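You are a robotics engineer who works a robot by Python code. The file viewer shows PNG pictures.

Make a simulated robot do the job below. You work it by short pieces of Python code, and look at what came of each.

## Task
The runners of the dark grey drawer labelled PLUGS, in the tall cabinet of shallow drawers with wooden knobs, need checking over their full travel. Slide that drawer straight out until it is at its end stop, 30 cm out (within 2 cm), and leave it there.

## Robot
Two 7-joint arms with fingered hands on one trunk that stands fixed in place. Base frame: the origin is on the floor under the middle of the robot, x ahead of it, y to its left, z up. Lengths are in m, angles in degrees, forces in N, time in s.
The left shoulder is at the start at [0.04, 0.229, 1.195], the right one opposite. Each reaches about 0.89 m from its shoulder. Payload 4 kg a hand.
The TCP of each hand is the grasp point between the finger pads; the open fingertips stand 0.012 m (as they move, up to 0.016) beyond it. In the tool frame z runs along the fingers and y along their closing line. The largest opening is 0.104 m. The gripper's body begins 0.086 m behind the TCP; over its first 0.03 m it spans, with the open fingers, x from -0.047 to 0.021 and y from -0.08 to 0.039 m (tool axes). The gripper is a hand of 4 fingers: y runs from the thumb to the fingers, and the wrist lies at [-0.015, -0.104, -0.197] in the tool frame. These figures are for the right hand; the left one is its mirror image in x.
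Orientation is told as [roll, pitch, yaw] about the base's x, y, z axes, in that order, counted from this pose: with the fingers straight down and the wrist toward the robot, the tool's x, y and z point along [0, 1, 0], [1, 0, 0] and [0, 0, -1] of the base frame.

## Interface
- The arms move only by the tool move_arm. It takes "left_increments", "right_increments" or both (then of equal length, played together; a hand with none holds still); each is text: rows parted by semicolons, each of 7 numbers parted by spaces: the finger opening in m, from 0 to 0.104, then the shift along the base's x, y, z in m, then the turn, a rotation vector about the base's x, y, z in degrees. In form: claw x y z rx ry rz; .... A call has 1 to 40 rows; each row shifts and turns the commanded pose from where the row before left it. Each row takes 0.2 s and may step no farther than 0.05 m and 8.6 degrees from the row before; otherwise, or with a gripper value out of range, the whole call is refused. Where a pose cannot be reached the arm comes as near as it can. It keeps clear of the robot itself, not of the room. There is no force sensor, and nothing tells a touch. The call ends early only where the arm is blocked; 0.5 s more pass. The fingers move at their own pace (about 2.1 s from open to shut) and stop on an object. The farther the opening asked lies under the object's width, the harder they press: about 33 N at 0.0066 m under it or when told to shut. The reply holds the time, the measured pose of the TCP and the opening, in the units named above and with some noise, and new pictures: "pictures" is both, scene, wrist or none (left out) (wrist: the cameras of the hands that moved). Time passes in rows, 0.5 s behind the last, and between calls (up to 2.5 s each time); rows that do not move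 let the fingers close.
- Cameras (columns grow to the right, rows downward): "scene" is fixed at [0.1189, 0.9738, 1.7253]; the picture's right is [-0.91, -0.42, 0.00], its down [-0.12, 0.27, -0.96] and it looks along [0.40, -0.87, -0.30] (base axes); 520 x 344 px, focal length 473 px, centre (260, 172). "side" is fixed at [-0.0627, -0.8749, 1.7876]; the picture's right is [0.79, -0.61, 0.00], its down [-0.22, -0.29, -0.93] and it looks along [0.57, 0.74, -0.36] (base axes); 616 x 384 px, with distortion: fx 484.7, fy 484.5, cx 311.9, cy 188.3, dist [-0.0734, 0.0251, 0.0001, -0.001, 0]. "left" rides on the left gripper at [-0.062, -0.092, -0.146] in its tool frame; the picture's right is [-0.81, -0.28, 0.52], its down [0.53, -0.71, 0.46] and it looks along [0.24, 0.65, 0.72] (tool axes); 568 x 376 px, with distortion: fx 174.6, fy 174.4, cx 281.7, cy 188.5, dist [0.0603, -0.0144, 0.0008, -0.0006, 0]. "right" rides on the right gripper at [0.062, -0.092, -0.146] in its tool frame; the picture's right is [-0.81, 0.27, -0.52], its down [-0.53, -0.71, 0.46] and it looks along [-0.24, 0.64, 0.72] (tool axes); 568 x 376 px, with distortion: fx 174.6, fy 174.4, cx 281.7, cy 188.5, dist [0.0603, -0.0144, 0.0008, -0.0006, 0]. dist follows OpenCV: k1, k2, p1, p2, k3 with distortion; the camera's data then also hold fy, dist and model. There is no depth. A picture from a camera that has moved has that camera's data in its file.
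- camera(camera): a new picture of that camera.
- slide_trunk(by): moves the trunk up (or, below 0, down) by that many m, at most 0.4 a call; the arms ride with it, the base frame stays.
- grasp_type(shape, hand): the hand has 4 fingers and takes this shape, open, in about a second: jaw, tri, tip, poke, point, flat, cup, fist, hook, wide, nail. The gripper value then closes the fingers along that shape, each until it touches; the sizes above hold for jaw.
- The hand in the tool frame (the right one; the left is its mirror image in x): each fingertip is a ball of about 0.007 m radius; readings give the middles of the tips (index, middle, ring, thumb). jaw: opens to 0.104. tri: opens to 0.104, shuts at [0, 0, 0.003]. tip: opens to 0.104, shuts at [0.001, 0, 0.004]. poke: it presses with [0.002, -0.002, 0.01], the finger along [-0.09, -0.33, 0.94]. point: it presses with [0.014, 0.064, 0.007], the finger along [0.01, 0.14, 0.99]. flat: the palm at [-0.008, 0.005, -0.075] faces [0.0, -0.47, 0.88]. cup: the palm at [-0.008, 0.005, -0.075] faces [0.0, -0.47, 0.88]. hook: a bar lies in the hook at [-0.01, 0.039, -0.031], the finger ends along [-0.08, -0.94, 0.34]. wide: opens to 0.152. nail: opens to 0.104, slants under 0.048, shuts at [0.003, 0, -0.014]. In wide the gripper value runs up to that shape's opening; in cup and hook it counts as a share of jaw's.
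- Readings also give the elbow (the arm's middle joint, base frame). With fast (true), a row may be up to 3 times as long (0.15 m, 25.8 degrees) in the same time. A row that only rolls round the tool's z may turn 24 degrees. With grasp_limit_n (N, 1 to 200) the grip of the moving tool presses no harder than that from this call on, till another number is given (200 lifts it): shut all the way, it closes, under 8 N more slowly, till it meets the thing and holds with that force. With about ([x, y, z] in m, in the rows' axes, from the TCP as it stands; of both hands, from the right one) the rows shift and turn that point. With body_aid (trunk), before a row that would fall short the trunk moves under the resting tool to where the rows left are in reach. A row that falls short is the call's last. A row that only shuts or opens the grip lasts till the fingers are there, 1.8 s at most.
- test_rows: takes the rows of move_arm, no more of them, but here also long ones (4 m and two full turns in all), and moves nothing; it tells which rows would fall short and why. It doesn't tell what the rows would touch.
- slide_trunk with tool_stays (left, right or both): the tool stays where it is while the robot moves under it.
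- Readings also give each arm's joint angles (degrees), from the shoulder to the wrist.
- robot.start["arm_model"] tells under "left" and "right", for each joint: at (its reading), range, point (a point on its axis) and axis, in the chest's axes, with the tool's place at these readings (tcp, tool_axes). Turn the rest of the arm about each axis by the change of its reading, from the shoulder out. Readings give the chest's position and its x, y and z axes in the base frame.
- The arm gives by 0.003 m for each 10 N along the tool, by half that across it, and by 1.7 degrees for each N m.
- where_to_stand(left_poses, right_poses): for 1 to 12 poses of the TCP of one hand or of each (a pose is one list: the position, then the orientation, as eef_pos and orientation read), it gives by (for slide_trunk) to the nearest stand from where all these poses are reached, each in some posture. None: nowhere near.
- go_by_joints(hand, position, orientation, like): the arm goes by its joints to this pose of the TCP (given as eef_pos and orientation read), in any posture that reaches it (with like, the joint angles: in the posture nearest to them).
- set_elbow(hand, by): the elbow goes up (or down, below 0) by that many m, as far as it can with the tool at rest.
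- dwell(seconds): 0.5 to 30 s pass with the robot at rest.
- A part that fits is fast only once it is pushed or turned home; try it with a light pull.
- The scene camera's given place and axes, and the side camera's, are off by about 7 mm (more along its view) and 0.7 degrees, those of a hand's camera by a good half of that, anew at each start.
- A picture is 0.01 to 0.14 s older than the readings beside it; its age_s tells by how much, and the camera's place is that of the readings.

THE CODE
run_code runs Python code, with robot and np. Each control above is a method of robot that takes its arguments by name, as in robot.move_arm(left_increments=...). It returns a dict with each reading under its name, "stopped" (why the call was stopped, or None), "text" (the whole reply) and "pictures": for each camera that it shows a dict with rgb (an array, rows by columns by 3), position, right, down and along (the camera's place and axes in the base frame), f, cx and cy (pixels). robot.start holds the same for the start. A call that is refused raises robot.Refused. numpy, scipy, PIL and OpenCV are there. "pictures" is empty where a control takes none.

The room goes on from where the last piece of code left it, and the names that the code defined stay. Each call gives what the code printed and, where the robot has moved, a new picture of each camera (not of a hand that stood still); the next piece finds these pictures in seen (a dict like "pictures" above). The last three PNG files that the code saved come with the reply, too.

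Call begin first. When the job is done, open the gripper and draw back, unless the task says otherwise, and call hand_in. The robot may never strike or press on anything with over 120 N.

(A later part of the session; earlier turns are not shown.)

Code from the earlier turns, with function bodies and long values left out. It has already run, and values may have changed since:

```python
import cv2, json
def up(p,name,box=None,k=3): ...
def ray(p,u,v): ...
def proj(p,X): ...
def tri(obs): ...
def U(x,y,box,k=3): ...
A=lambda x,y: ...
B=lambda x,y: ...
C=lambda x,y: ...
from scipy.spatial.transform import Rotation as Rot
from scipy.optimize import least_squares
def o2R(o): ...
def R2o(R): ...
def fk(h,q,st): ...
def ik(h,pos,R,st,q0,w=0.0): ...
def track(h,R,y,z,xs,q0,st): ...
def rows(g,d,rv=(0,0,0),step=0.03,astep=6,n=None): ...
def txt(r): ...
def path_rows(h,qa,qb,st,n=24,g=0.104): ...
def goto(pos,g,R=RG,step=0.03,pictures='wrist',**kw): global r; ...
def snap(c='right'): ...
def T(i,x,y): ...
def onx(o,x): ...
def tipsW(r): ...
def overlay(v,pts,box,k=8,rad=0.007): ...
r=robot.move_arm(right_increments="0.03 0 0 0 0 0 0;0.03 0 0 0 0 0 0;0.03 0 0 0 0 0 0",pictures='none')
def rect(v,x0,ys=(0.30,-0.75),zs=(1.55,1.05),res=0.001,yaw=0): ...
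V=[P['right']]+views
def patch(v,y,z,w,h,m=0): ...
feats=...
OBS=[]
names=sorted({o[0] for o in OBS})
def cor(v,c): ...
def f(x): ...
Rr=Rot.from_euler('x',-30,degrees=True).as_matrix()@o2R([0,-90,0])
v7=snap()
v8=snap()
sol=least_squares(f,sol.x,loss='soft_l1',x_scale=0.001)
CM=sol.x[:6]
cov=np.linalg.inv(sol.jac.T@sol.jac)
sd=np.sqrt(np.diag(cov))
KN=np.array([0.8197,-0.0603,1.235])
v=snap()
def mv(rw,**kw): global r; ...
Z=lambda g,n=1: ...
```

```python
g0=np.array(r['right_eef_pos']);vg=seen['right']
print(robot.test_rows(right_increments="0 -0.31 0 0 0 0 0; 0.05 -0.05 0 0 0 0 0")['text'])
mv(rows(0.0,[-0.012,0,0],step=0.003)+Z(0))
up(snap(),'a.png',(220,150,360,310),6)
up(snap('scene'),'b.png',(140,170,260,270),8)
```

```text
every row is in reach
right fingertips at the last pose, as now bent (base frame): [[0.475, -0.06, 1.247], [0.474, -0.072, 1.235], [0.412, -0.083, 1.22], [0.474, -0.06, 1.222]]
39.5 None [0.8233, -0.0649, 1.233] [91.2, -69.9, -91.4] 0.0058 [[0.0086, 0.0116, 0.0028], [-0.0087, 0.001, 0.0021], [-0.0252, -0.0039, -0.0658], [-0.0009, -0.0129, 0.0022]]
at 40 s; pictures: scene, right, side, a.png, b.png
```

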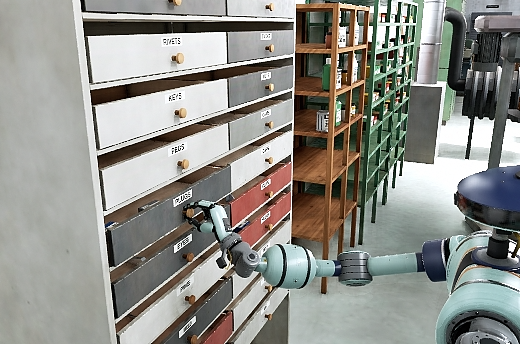

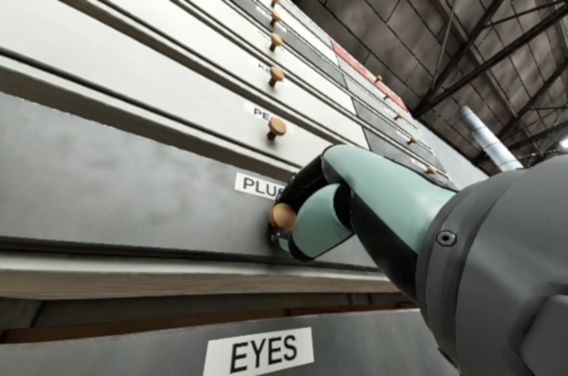

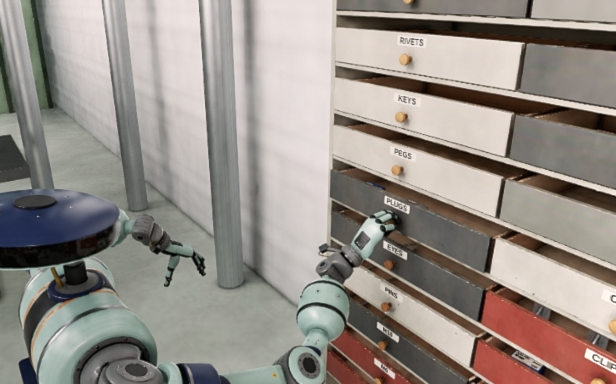

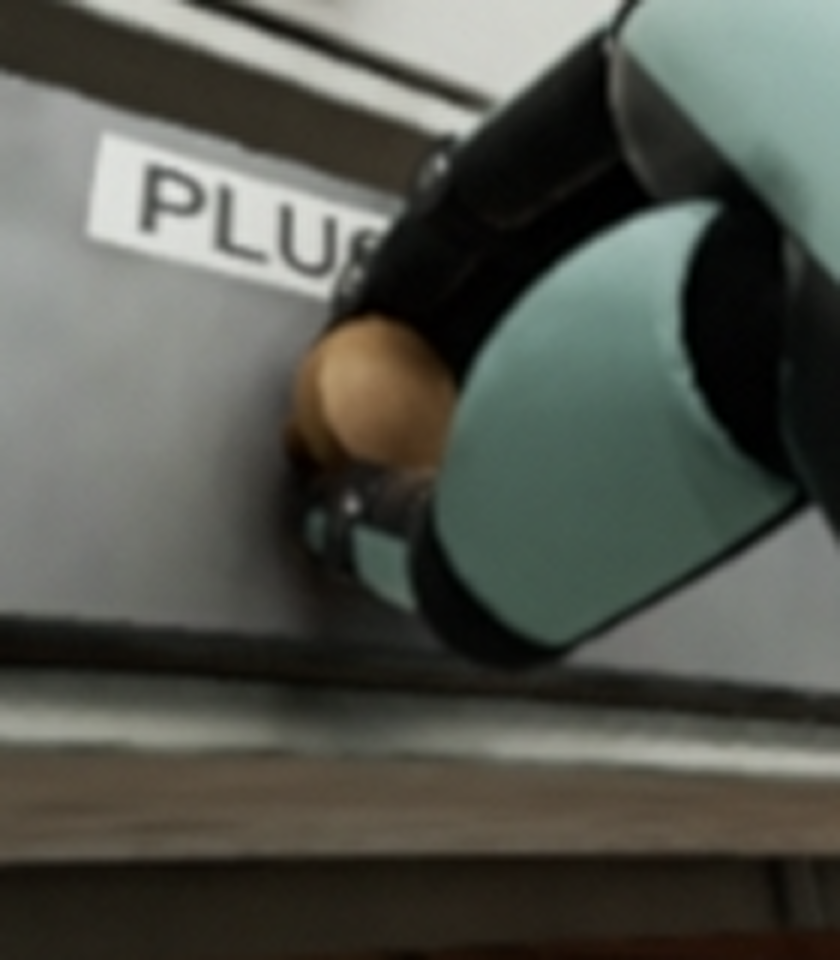

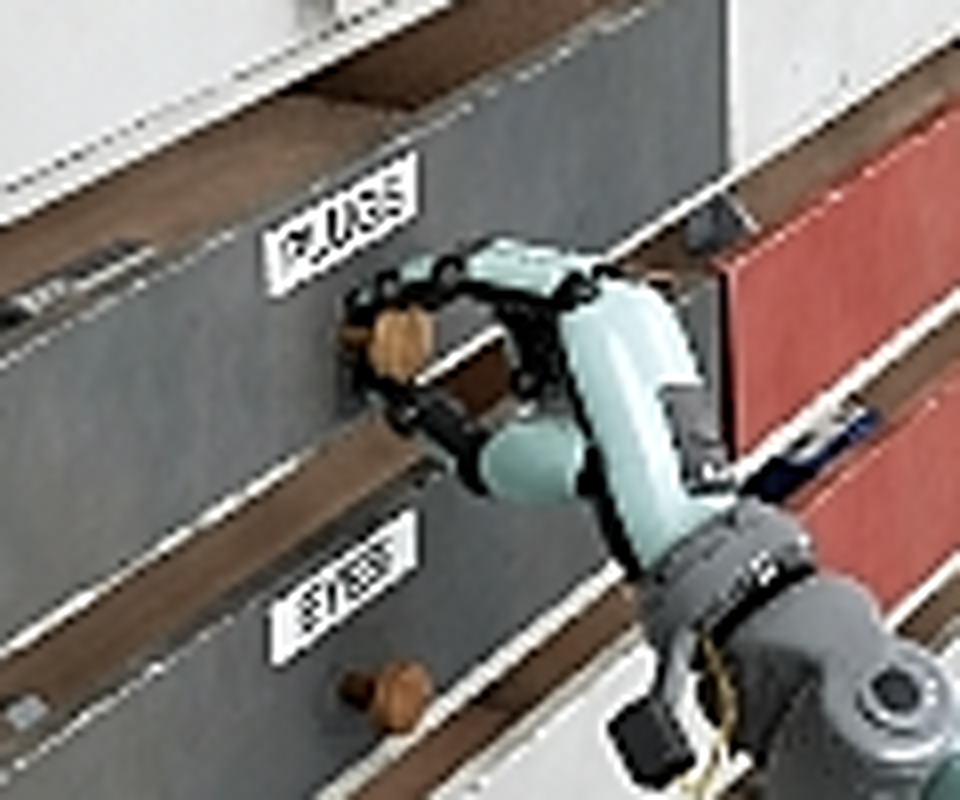

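```python
mv(rows(0.0,[-0.015,0.003,0.001],step=0.004)+Z(0))
mv(rows(0.0,[-0.035,0,0],step=0.006)+Z(0))
if abs(r['right_eef_pos'][1]-KN[1])<0.006 and r['right_grip_width']>0.002:
    mv(rows(0.0,[-0.04,0,0],step=0.007)+Z(0))
up(snap(),'a.png',(220,150,360,310),5)
```

```text
40.7 None [0.8105, -0.0639, 1.2324] [90.9, -69.8, -91.5] 0.0058 [[0.0086, 0.0116, 0.0028], [-0.0067, 0.0026, 0.0027], [-0.0252, -0.0039, -0.0658], [-0.0009, -0.0129, 0.0022]]
42.3 None [0.7742, -0.0652, 1.2326] [91.4, -69.8, -91.8] 0.0061 [[0.0087, 0.0113, 0.0027], [-0.0067, 0.0026, 0.0027], [-0.0252, -0.0039, -0.0658], [-0.0011, -0.0111, 0.0016]]
43.9 None [0.7352, -0.0639, 1.2326] [91.1, -69.8, -91.7] 0.0066 [[0.0087, 0.0113, 0.0027], [-0.0067, 0.0026, 0.0027], [-0.0252, -0.0039, -0.0658], [-0.001, -0.0129, 0.0018]]
at 44 s; pictures: scene, right, side, a.png
```

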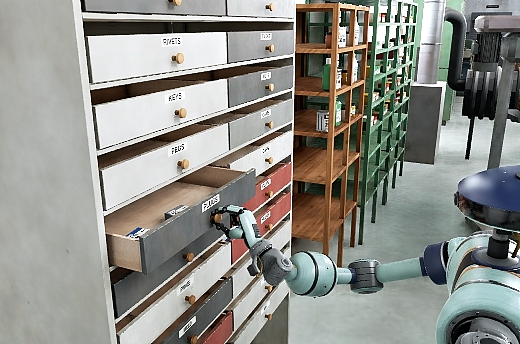

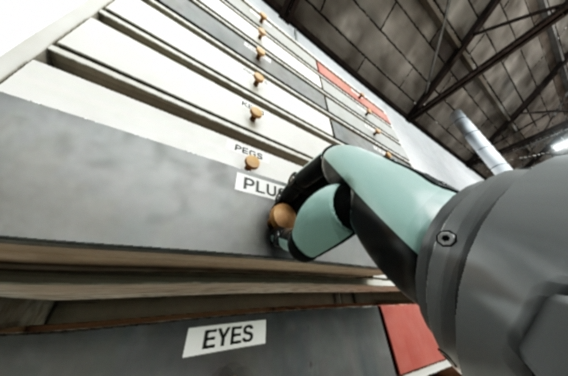

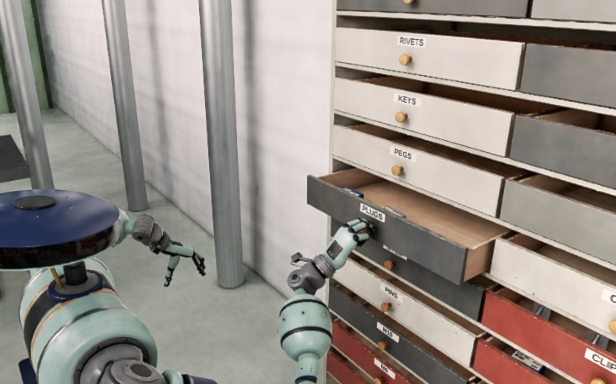

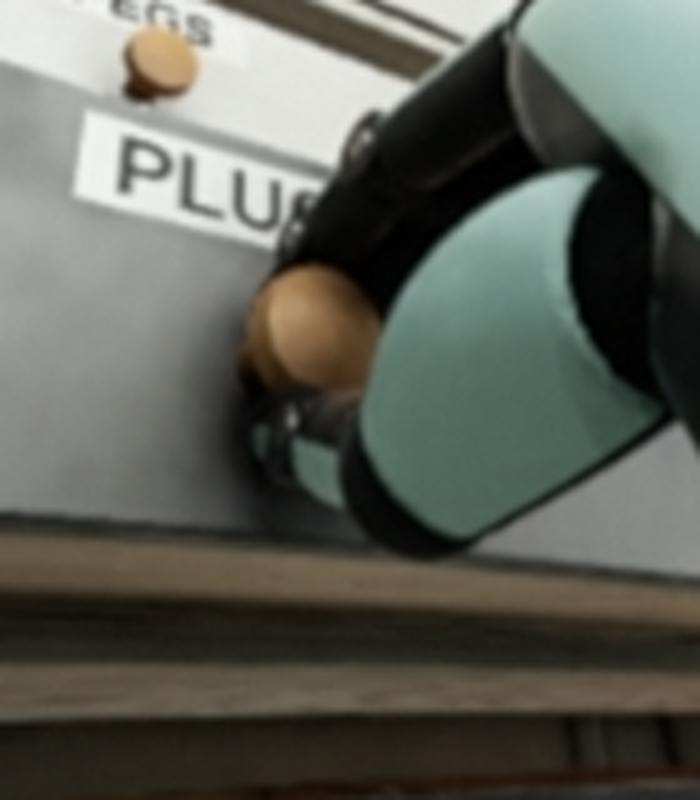

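```python
for k in range(3):
    mv(rows(0.0,[-0.06,0.0005,0.0003],step=0.007)+Z(0))
    p=r['right_eef_pos'];print('out',g0[0]-p[0],r['right_joint angles'])
    if r['stopped'] or abs(p[1]-KN[1])>0.007 or abs(p[2]-KN[2])>0.007 or not 0.002<r['right_grip_width']<0.014: break
up(snap(),'a.png',(220,150,360,310),5)
```

```text
46.1 None [0.6748, -0.065, 1.2325] [91.2, -69.9, -91.6] 0.0064 [[0.0087, 0.0113, 0.0027], [-0.0067, 0.0026, 0.0027], [-0.0252, -0.0039, -0.0658], [-0.0003, -0.0125, 0.0013]]
out 0.15760000000000007 [55.7, 16.0, -56.2, 101.2, -62.2, -70.3, 97.2]
48.2 None [0.616, -0.0646, 1.2326] [91.2, -69.9, -91.6] 0.0064 [[0.0087, 0.0113, 0.0027], [-0.0067, 0.0026, 0.0027], [-0.0252, -0.0039, -0.0658], [-0.0003, -0.0125, 0.0013]]
out 0.21640000000000004 [51.9, 17.8, -57.1, 113.7, -62.5, -75.7, 89.4]
50.3 None [0.5534, -0.0648, 1.2332] [91.0, -69.8, -91.5] 0.0064 [[0.0087, 0.0113, 0.0027], [-0.0067, 0.0026, 0.0027], [-0.0252, -0.0039, -0.0658], [-0.0003, -0.0125, 0.0013]]
out 0.279 [48.3, 18.0, -58.9, 124.9, -64.7, -80.8, 81.6]
at 50 s; pictures: scene, right, side, a.png
```

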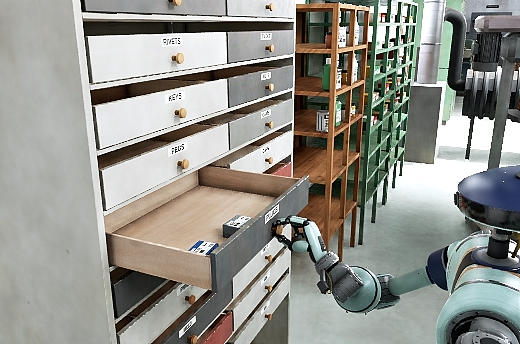

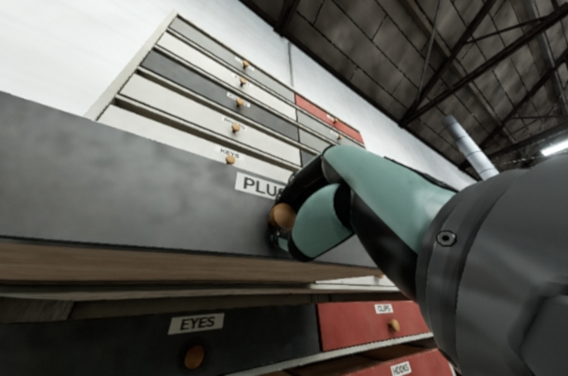

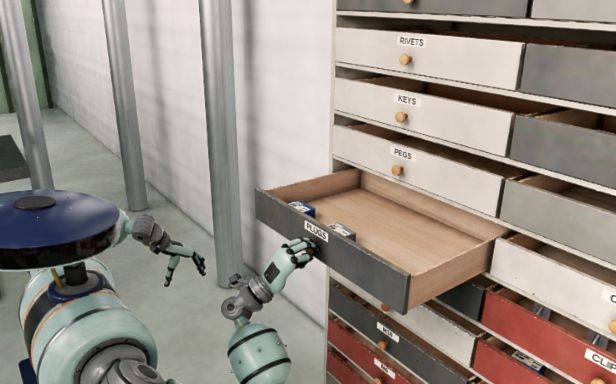

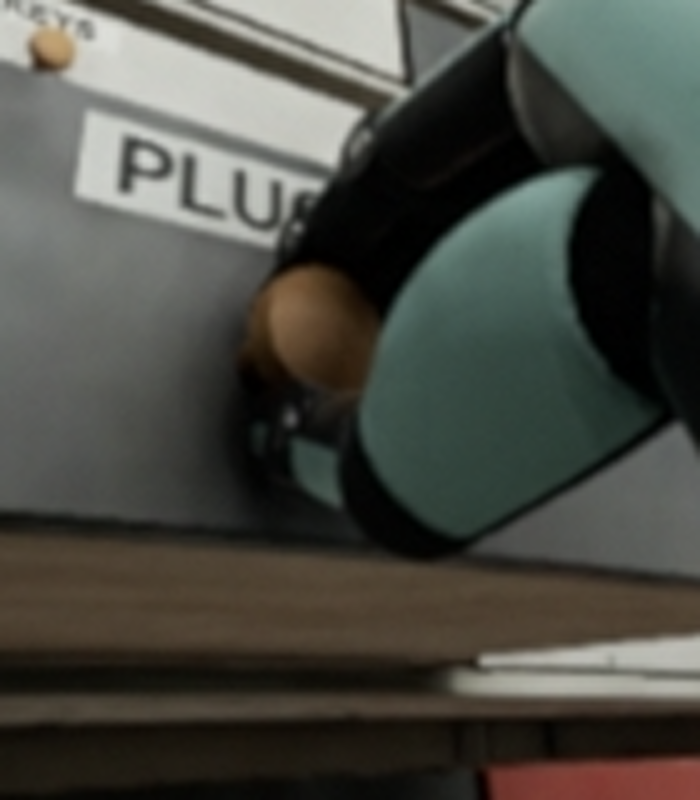

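```python
def shift(a,b,box):
    ga=cv2.cvtColor(a['rgb'],cv2.COLOR_RGB2GRAY).astype('f4');gb=cv2.cvtColor(b['rgb'],cv2.COLOR_RGB2GRAY).astype('f4')
    t=ga[box[1]:box[3],box[0]:box[2]]
    m=cv2.matchTemplate(gb[box[1]-5:box[3]+5,box[0]-14:box[2]+14],t,cv2.TM_CCOEFF_NORMED);_,_,_,l=cv2.minMaxLoc(m)
    Wm=np.array([[1,0,box[0]-14+l[0]],[0,1,box[1]-5+l[1]]],'f4')
    _,Wm=cv2.findTransformECC(t,gb,Wm,cv2.MOTION_TRANSLATION,(3,50,1e-4),None,3)
    return Wm[:,2]-box[:2]
ref=seen['scene'];bx=(185,232,225,262)
Xb=np.array([0.60,0.20,1.25]);ppm=(proj(ref,Xb-[0.01,0,0])-proj(ref,Xb))[0]/10
mv(rows(0.0,[-0.012,0,0],step=0.003)+Z(0))
last=shift(ref,snap('scene'),bx)[0]/ppm;print('hand out',g0[0]-r['right_eef_pos'][0],'drawer mm more',last)
for k in range(5):
    mv(rows(0.0,[-0.004,0,0],step=0.002)+Z(0))
    d=shift(ref,snap('scene'),bx)[0]/ppm
    print('hand out',round(g0[0]-r['right_eef_pos'][0],4),'drawer mm more',d)
    if r['stopped'] or (d-last<1.2 and k>0): break
    last=d
up(snap(),'a.png',(220,150,360,310),5)
```

```text
51.6 None [0.5435, -0.0649, 1.2321] [91.0, -69.8, -91.5] 0.0065 [[0.0087, 0.0113, 0.0027], [-0.0067, 0.0026, 0.0027], [-0.0252, -0.0039, -0.0658], [-0.0003, -0.0125, 0.0013]]
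hand out 0.28890000000000005 drawer mm more 10.249019226954278
52.3 None [0.5392, -0.0632, 1.2321] [91.1, -69.8, -91.6] 0.0065 [[0.0087, 0.0113, 0.0027], [-0.0067, 0.0026, 0.0027], [-0.0252, -0.0039, -0.0658], [-0.0003, -0.0125, 0.0013]]
hand out 0.2932 drawer mm more 14.012027439225964
53.1 None [0.5335, -0.0638, 1.2326] [91.1, -69.8, -91.6] 0.0065 [[0.0087, 0.0113, 0.0027], [-0.0067, 0.0026, 0.0027], [-0.0252, -0.0039, -0.0658], [-0.0003, -0.0125, 0.0013]]
hand out 0.2989 drawer mm more 18.941021869132808
53.8 None [0.5318, -0.0638, 1.2321] [91.0, -69.8, -91.6] 0.0064 [[0.0087, 0.0113, 0.0027], [-0.0067, 0.0026, 0.0027], [-0.0252, -0.0039, -0.0658], [-0.0003, -0.0125, 0.0013]]
hand out 0.3006 drawer mm more 20.630563233591666
54.7 None [0.5317, -0.0616, 1.2329] [90.0, -70.1, -90.3] 0.0073 [[0.0048, 0.0118, 0.0024], [-0.009, 0.002, 0.002], [-0.0252, -0.0039, -0.0658], [-0.0036, -0.0119, 0.0014]]
hand out 0.3007 drawer mm more 20.551362476433418
at 55 s; pictures: scene, right, side, a.png
```

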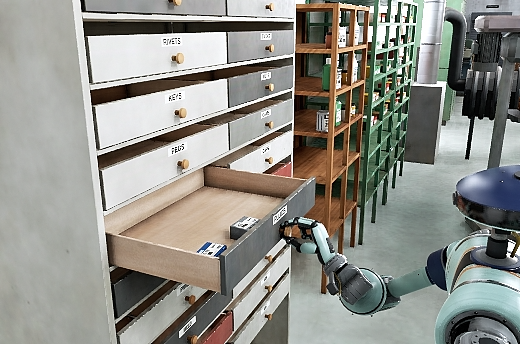

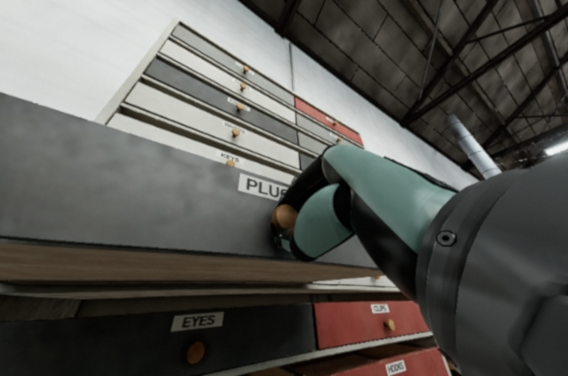

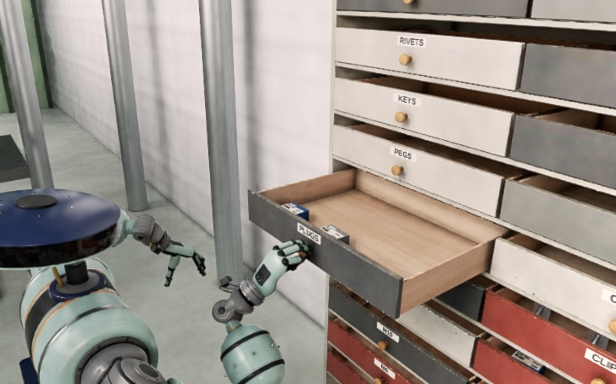

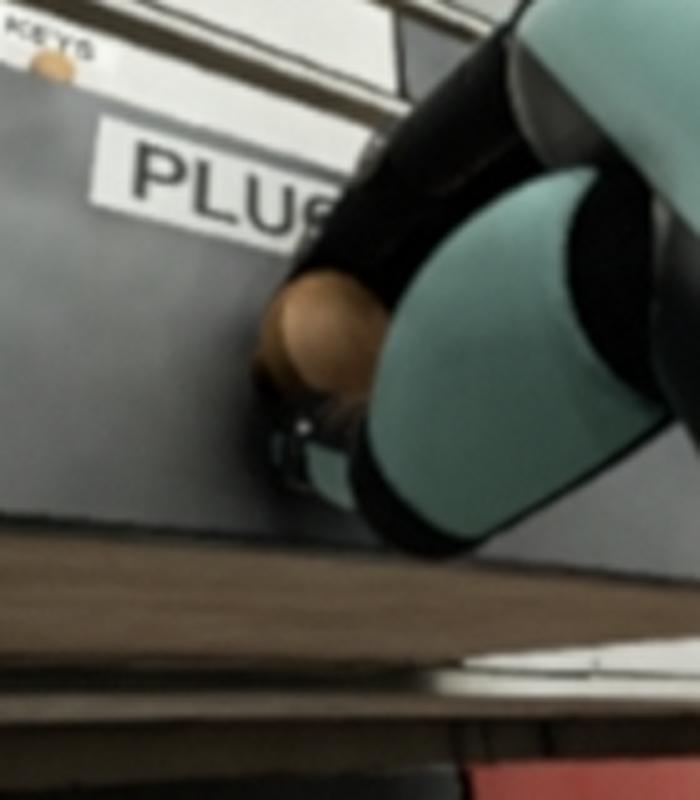

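```python
atstop=seen['scene']
mv([[0,0.002,0,0,0,0,0]]+Z(0))
mv(Z(0.055,3))
print('drawer shift',shift(ref,snap('scene'),bx)[0]/ppm)
if r['right_grip_width']>0.045:
    B_=rows(0.055,[-0.045,0,0],step=0.008)
    print(robot.test_rows(right_increments=txt(B_))['text'])
    mv(B_+Z(0.055))
print('drawer shift',shift(ref,snap('scene'),bx)[0]/ppm, r['right_joint angles'])
B2=rows(0.055,[-0.03,-0.10,0],step=0.02)+rows(0.104,[-0.04,-0.12,0],step=0.02)
print(robot.test_rows(right_increments=txt(B2))['text'])
```

```text
55.2 None [0.5318, -0.0616, 1.2331] [90.2, -70.0, -90.3] 0.0073 [[0.0048, 0.0118, 0.0024], [-0.009, 0.002, 0.002], [-0.0252, -0.0039, -0.0658], [-0.0036, -0.0119, 0.0014]]
57.3 None [0.5221, -0.0565, 1.2352] [90.3, -69.8, -90.4] 0.0553 [[0.0078, 0.034, 0.0043], [-0.0089, 0.0347, 0.0039], [-0.0243, -0.0067, -0.0561], [-0.0005, -0.0351, 0.0026]]
drawer shift 20.574247681051382
every row is in reach
right fingertips at the last pose, as now bent (base frame): [[0.481, -0.06, 1.271], [0.481, -0.077, 1.266], [0.421, -0.078, 1.222], [0.481, -0.044, 1.203]]
58.7 None [0.4765, -0.0564, 1.2356] [90.3, -69.8, -90.4] 0.0551 [[0.0078, 0.034, 0.0043], [-0.0089, 0.0347, 0.0039], [-0.0243, -0.0067, -0.0561], [-0.0005, -0.0351, 0.0026]]
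drawer shift 20.56527309100512 [45.2, 15.8, -63.4, 136.5, -69.5, -87.1, 71.3]
right hand would fall short: row 4, 5, 6, 7, 8, 9, 10, 11, 12, 13 (row 4: joint 4 at its end (1 is at the shoulder); short by 0.005 m and 0.0 degrees; the last pose is in reach with the trunk moved by -0.3 m; with body_aid the robot looks for a place from which the rows are in reach)
right fingertips at the last pose, as now bent (base frame): [[0.412, -0.28, 1.271], [0.411, -0.297, 1.266], [0.352, -0.297, 1.222], [0.411, -0.264, 1.203]]
at 59 s; pictures: scene, right, side
```

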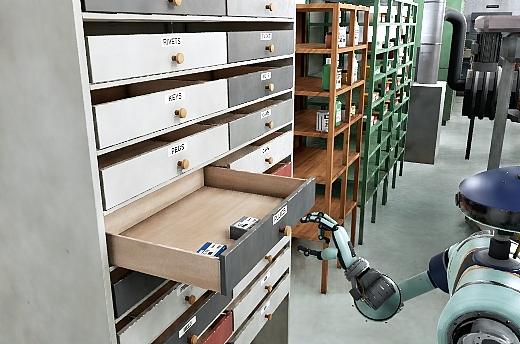

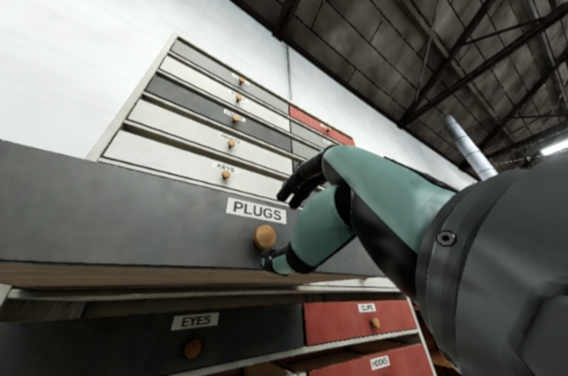

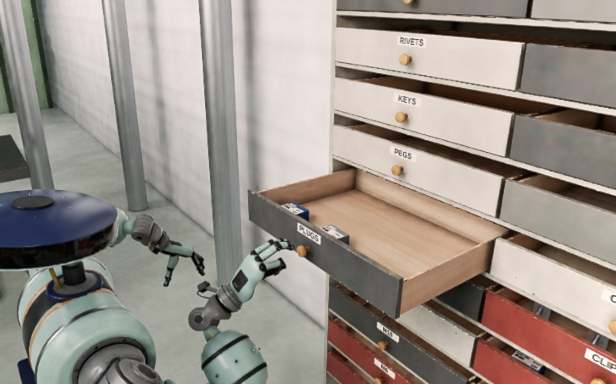

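```python
Rc=o2R(r['right_orientation']);wv=Rc@np.array([0.015,0.104,0.197])
Rt=Rot.from_rotvec([0,-35,15],degrees=True)
B2=[];prev=wv
n=10
for i in range(1,n+1):
    cur=Rot.from_rotvec(np.array([0,-35,15])*i/n,degrees=True).apply(wv)
    B2.append([0.055,*(cur-prev+np.array([0,-0.002,0.003])),0,-3.5,1.5]);prev=cur
t=robot.test_rows(right_increments=txt(B2));print(t['text'])
if 'every row' in t['text']:
    mv(B2+Z(0.104,2))
    robot.dwell(seconds=2)
    sc=snap('scene');sd_=snap('side')
    print('drawer shift',shift(ref,sc,bx)[0]/ppm)
    up(sc,'a.png',(80,130,340,330),4);up(sd_,'b.png',(230,140,530,340),4)
```

```text
every row is in reach
right fingertips at the last pose, as now bent (base frame): [[0.367, -0.042, 1.391], [0.374, -0.057, 1.389], [0.352, -0.069, 1.318], [0.401, -0.021, 1.334]]
62.6 None [0.3827, -0.0375, 1.3604] [159.5, -52.6, -138.0] 0.1016 [[0.0091, 0.0588, 0.0033], [-0.0088, 0.0593, 0.0039], [-0.0243, -0.0067, -0.0561], [-0.0004, -0.0604, 0.0024]]
drawer shift 20.528776424816996
at 65 s; pictures: scene, right, side, a.png, b.png
```

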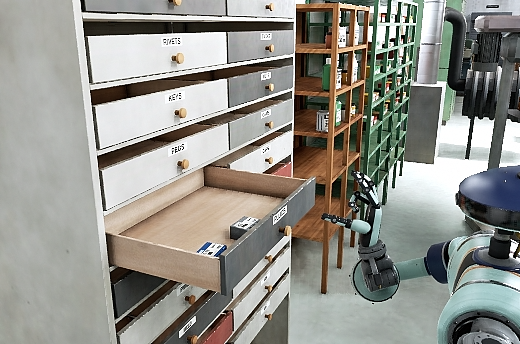

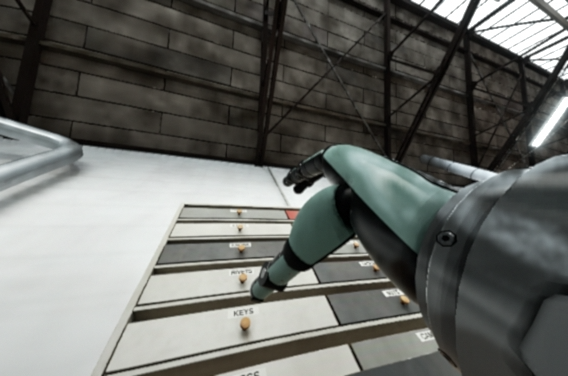

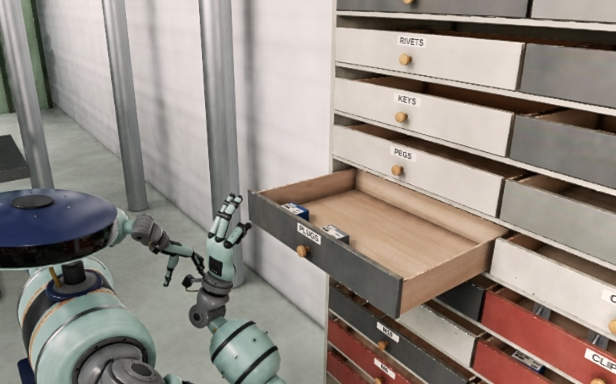

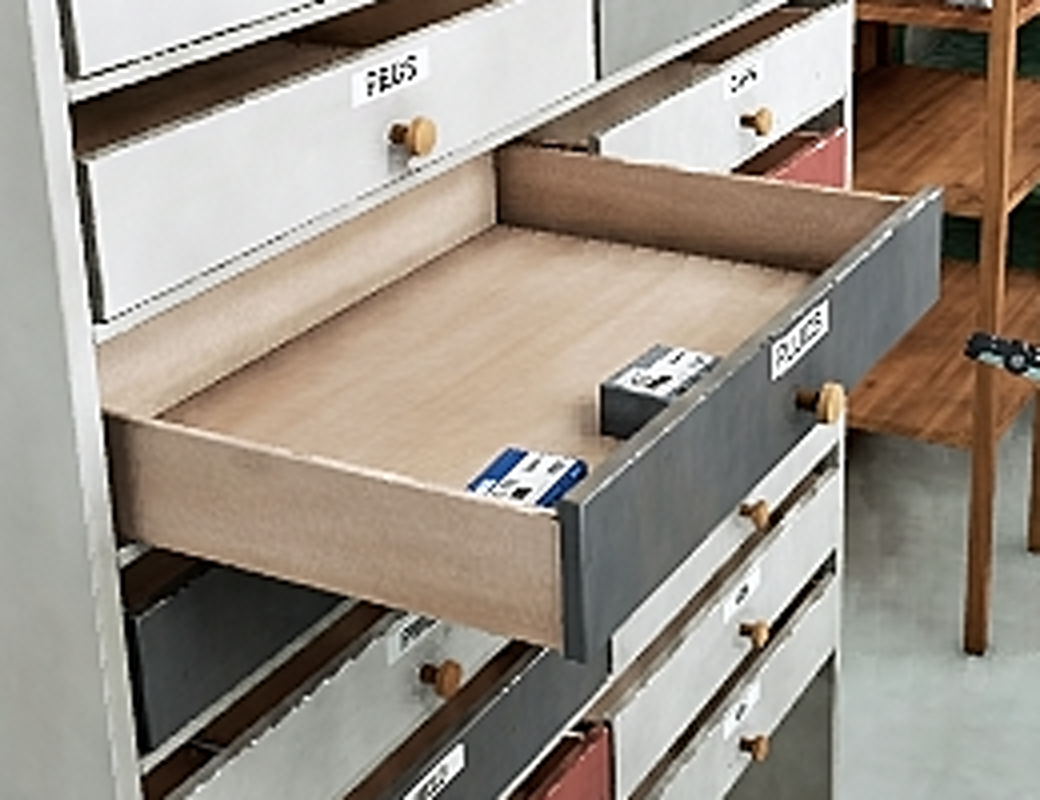

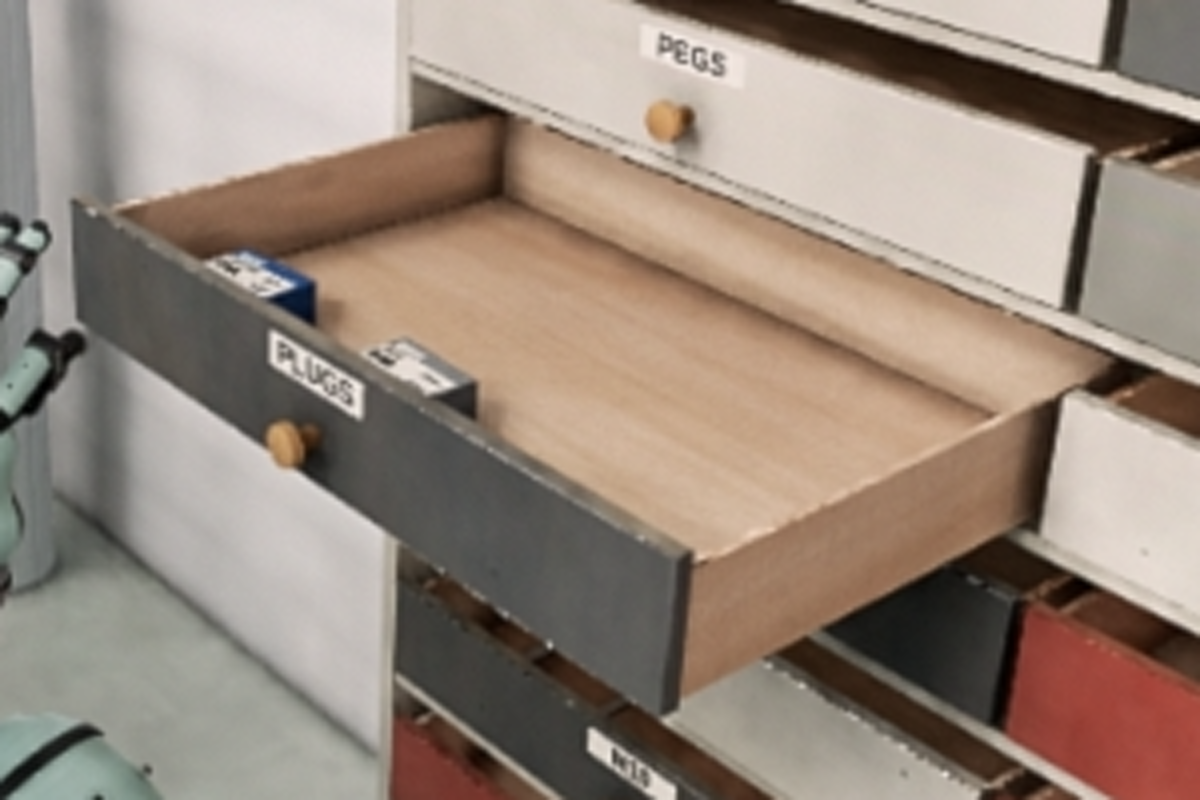

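```python
a0,_=tri([A(324,636),B(216,659)])
a1,_=tri([(sc,*U(832,402,(80,130),4)),(sd_,*U(284,444,(230,140),4))])
print(a0,a1,a0-a1)
```

```text
[ 0.823 -0.066  1.23 ] [ 0.521 -0.061  1.233] [ 0.302 -0.005 -0.003]
at 65 s; pictures: none, as the robot has not moved
```

Request:
hand_in()

```text
Handed in.
```

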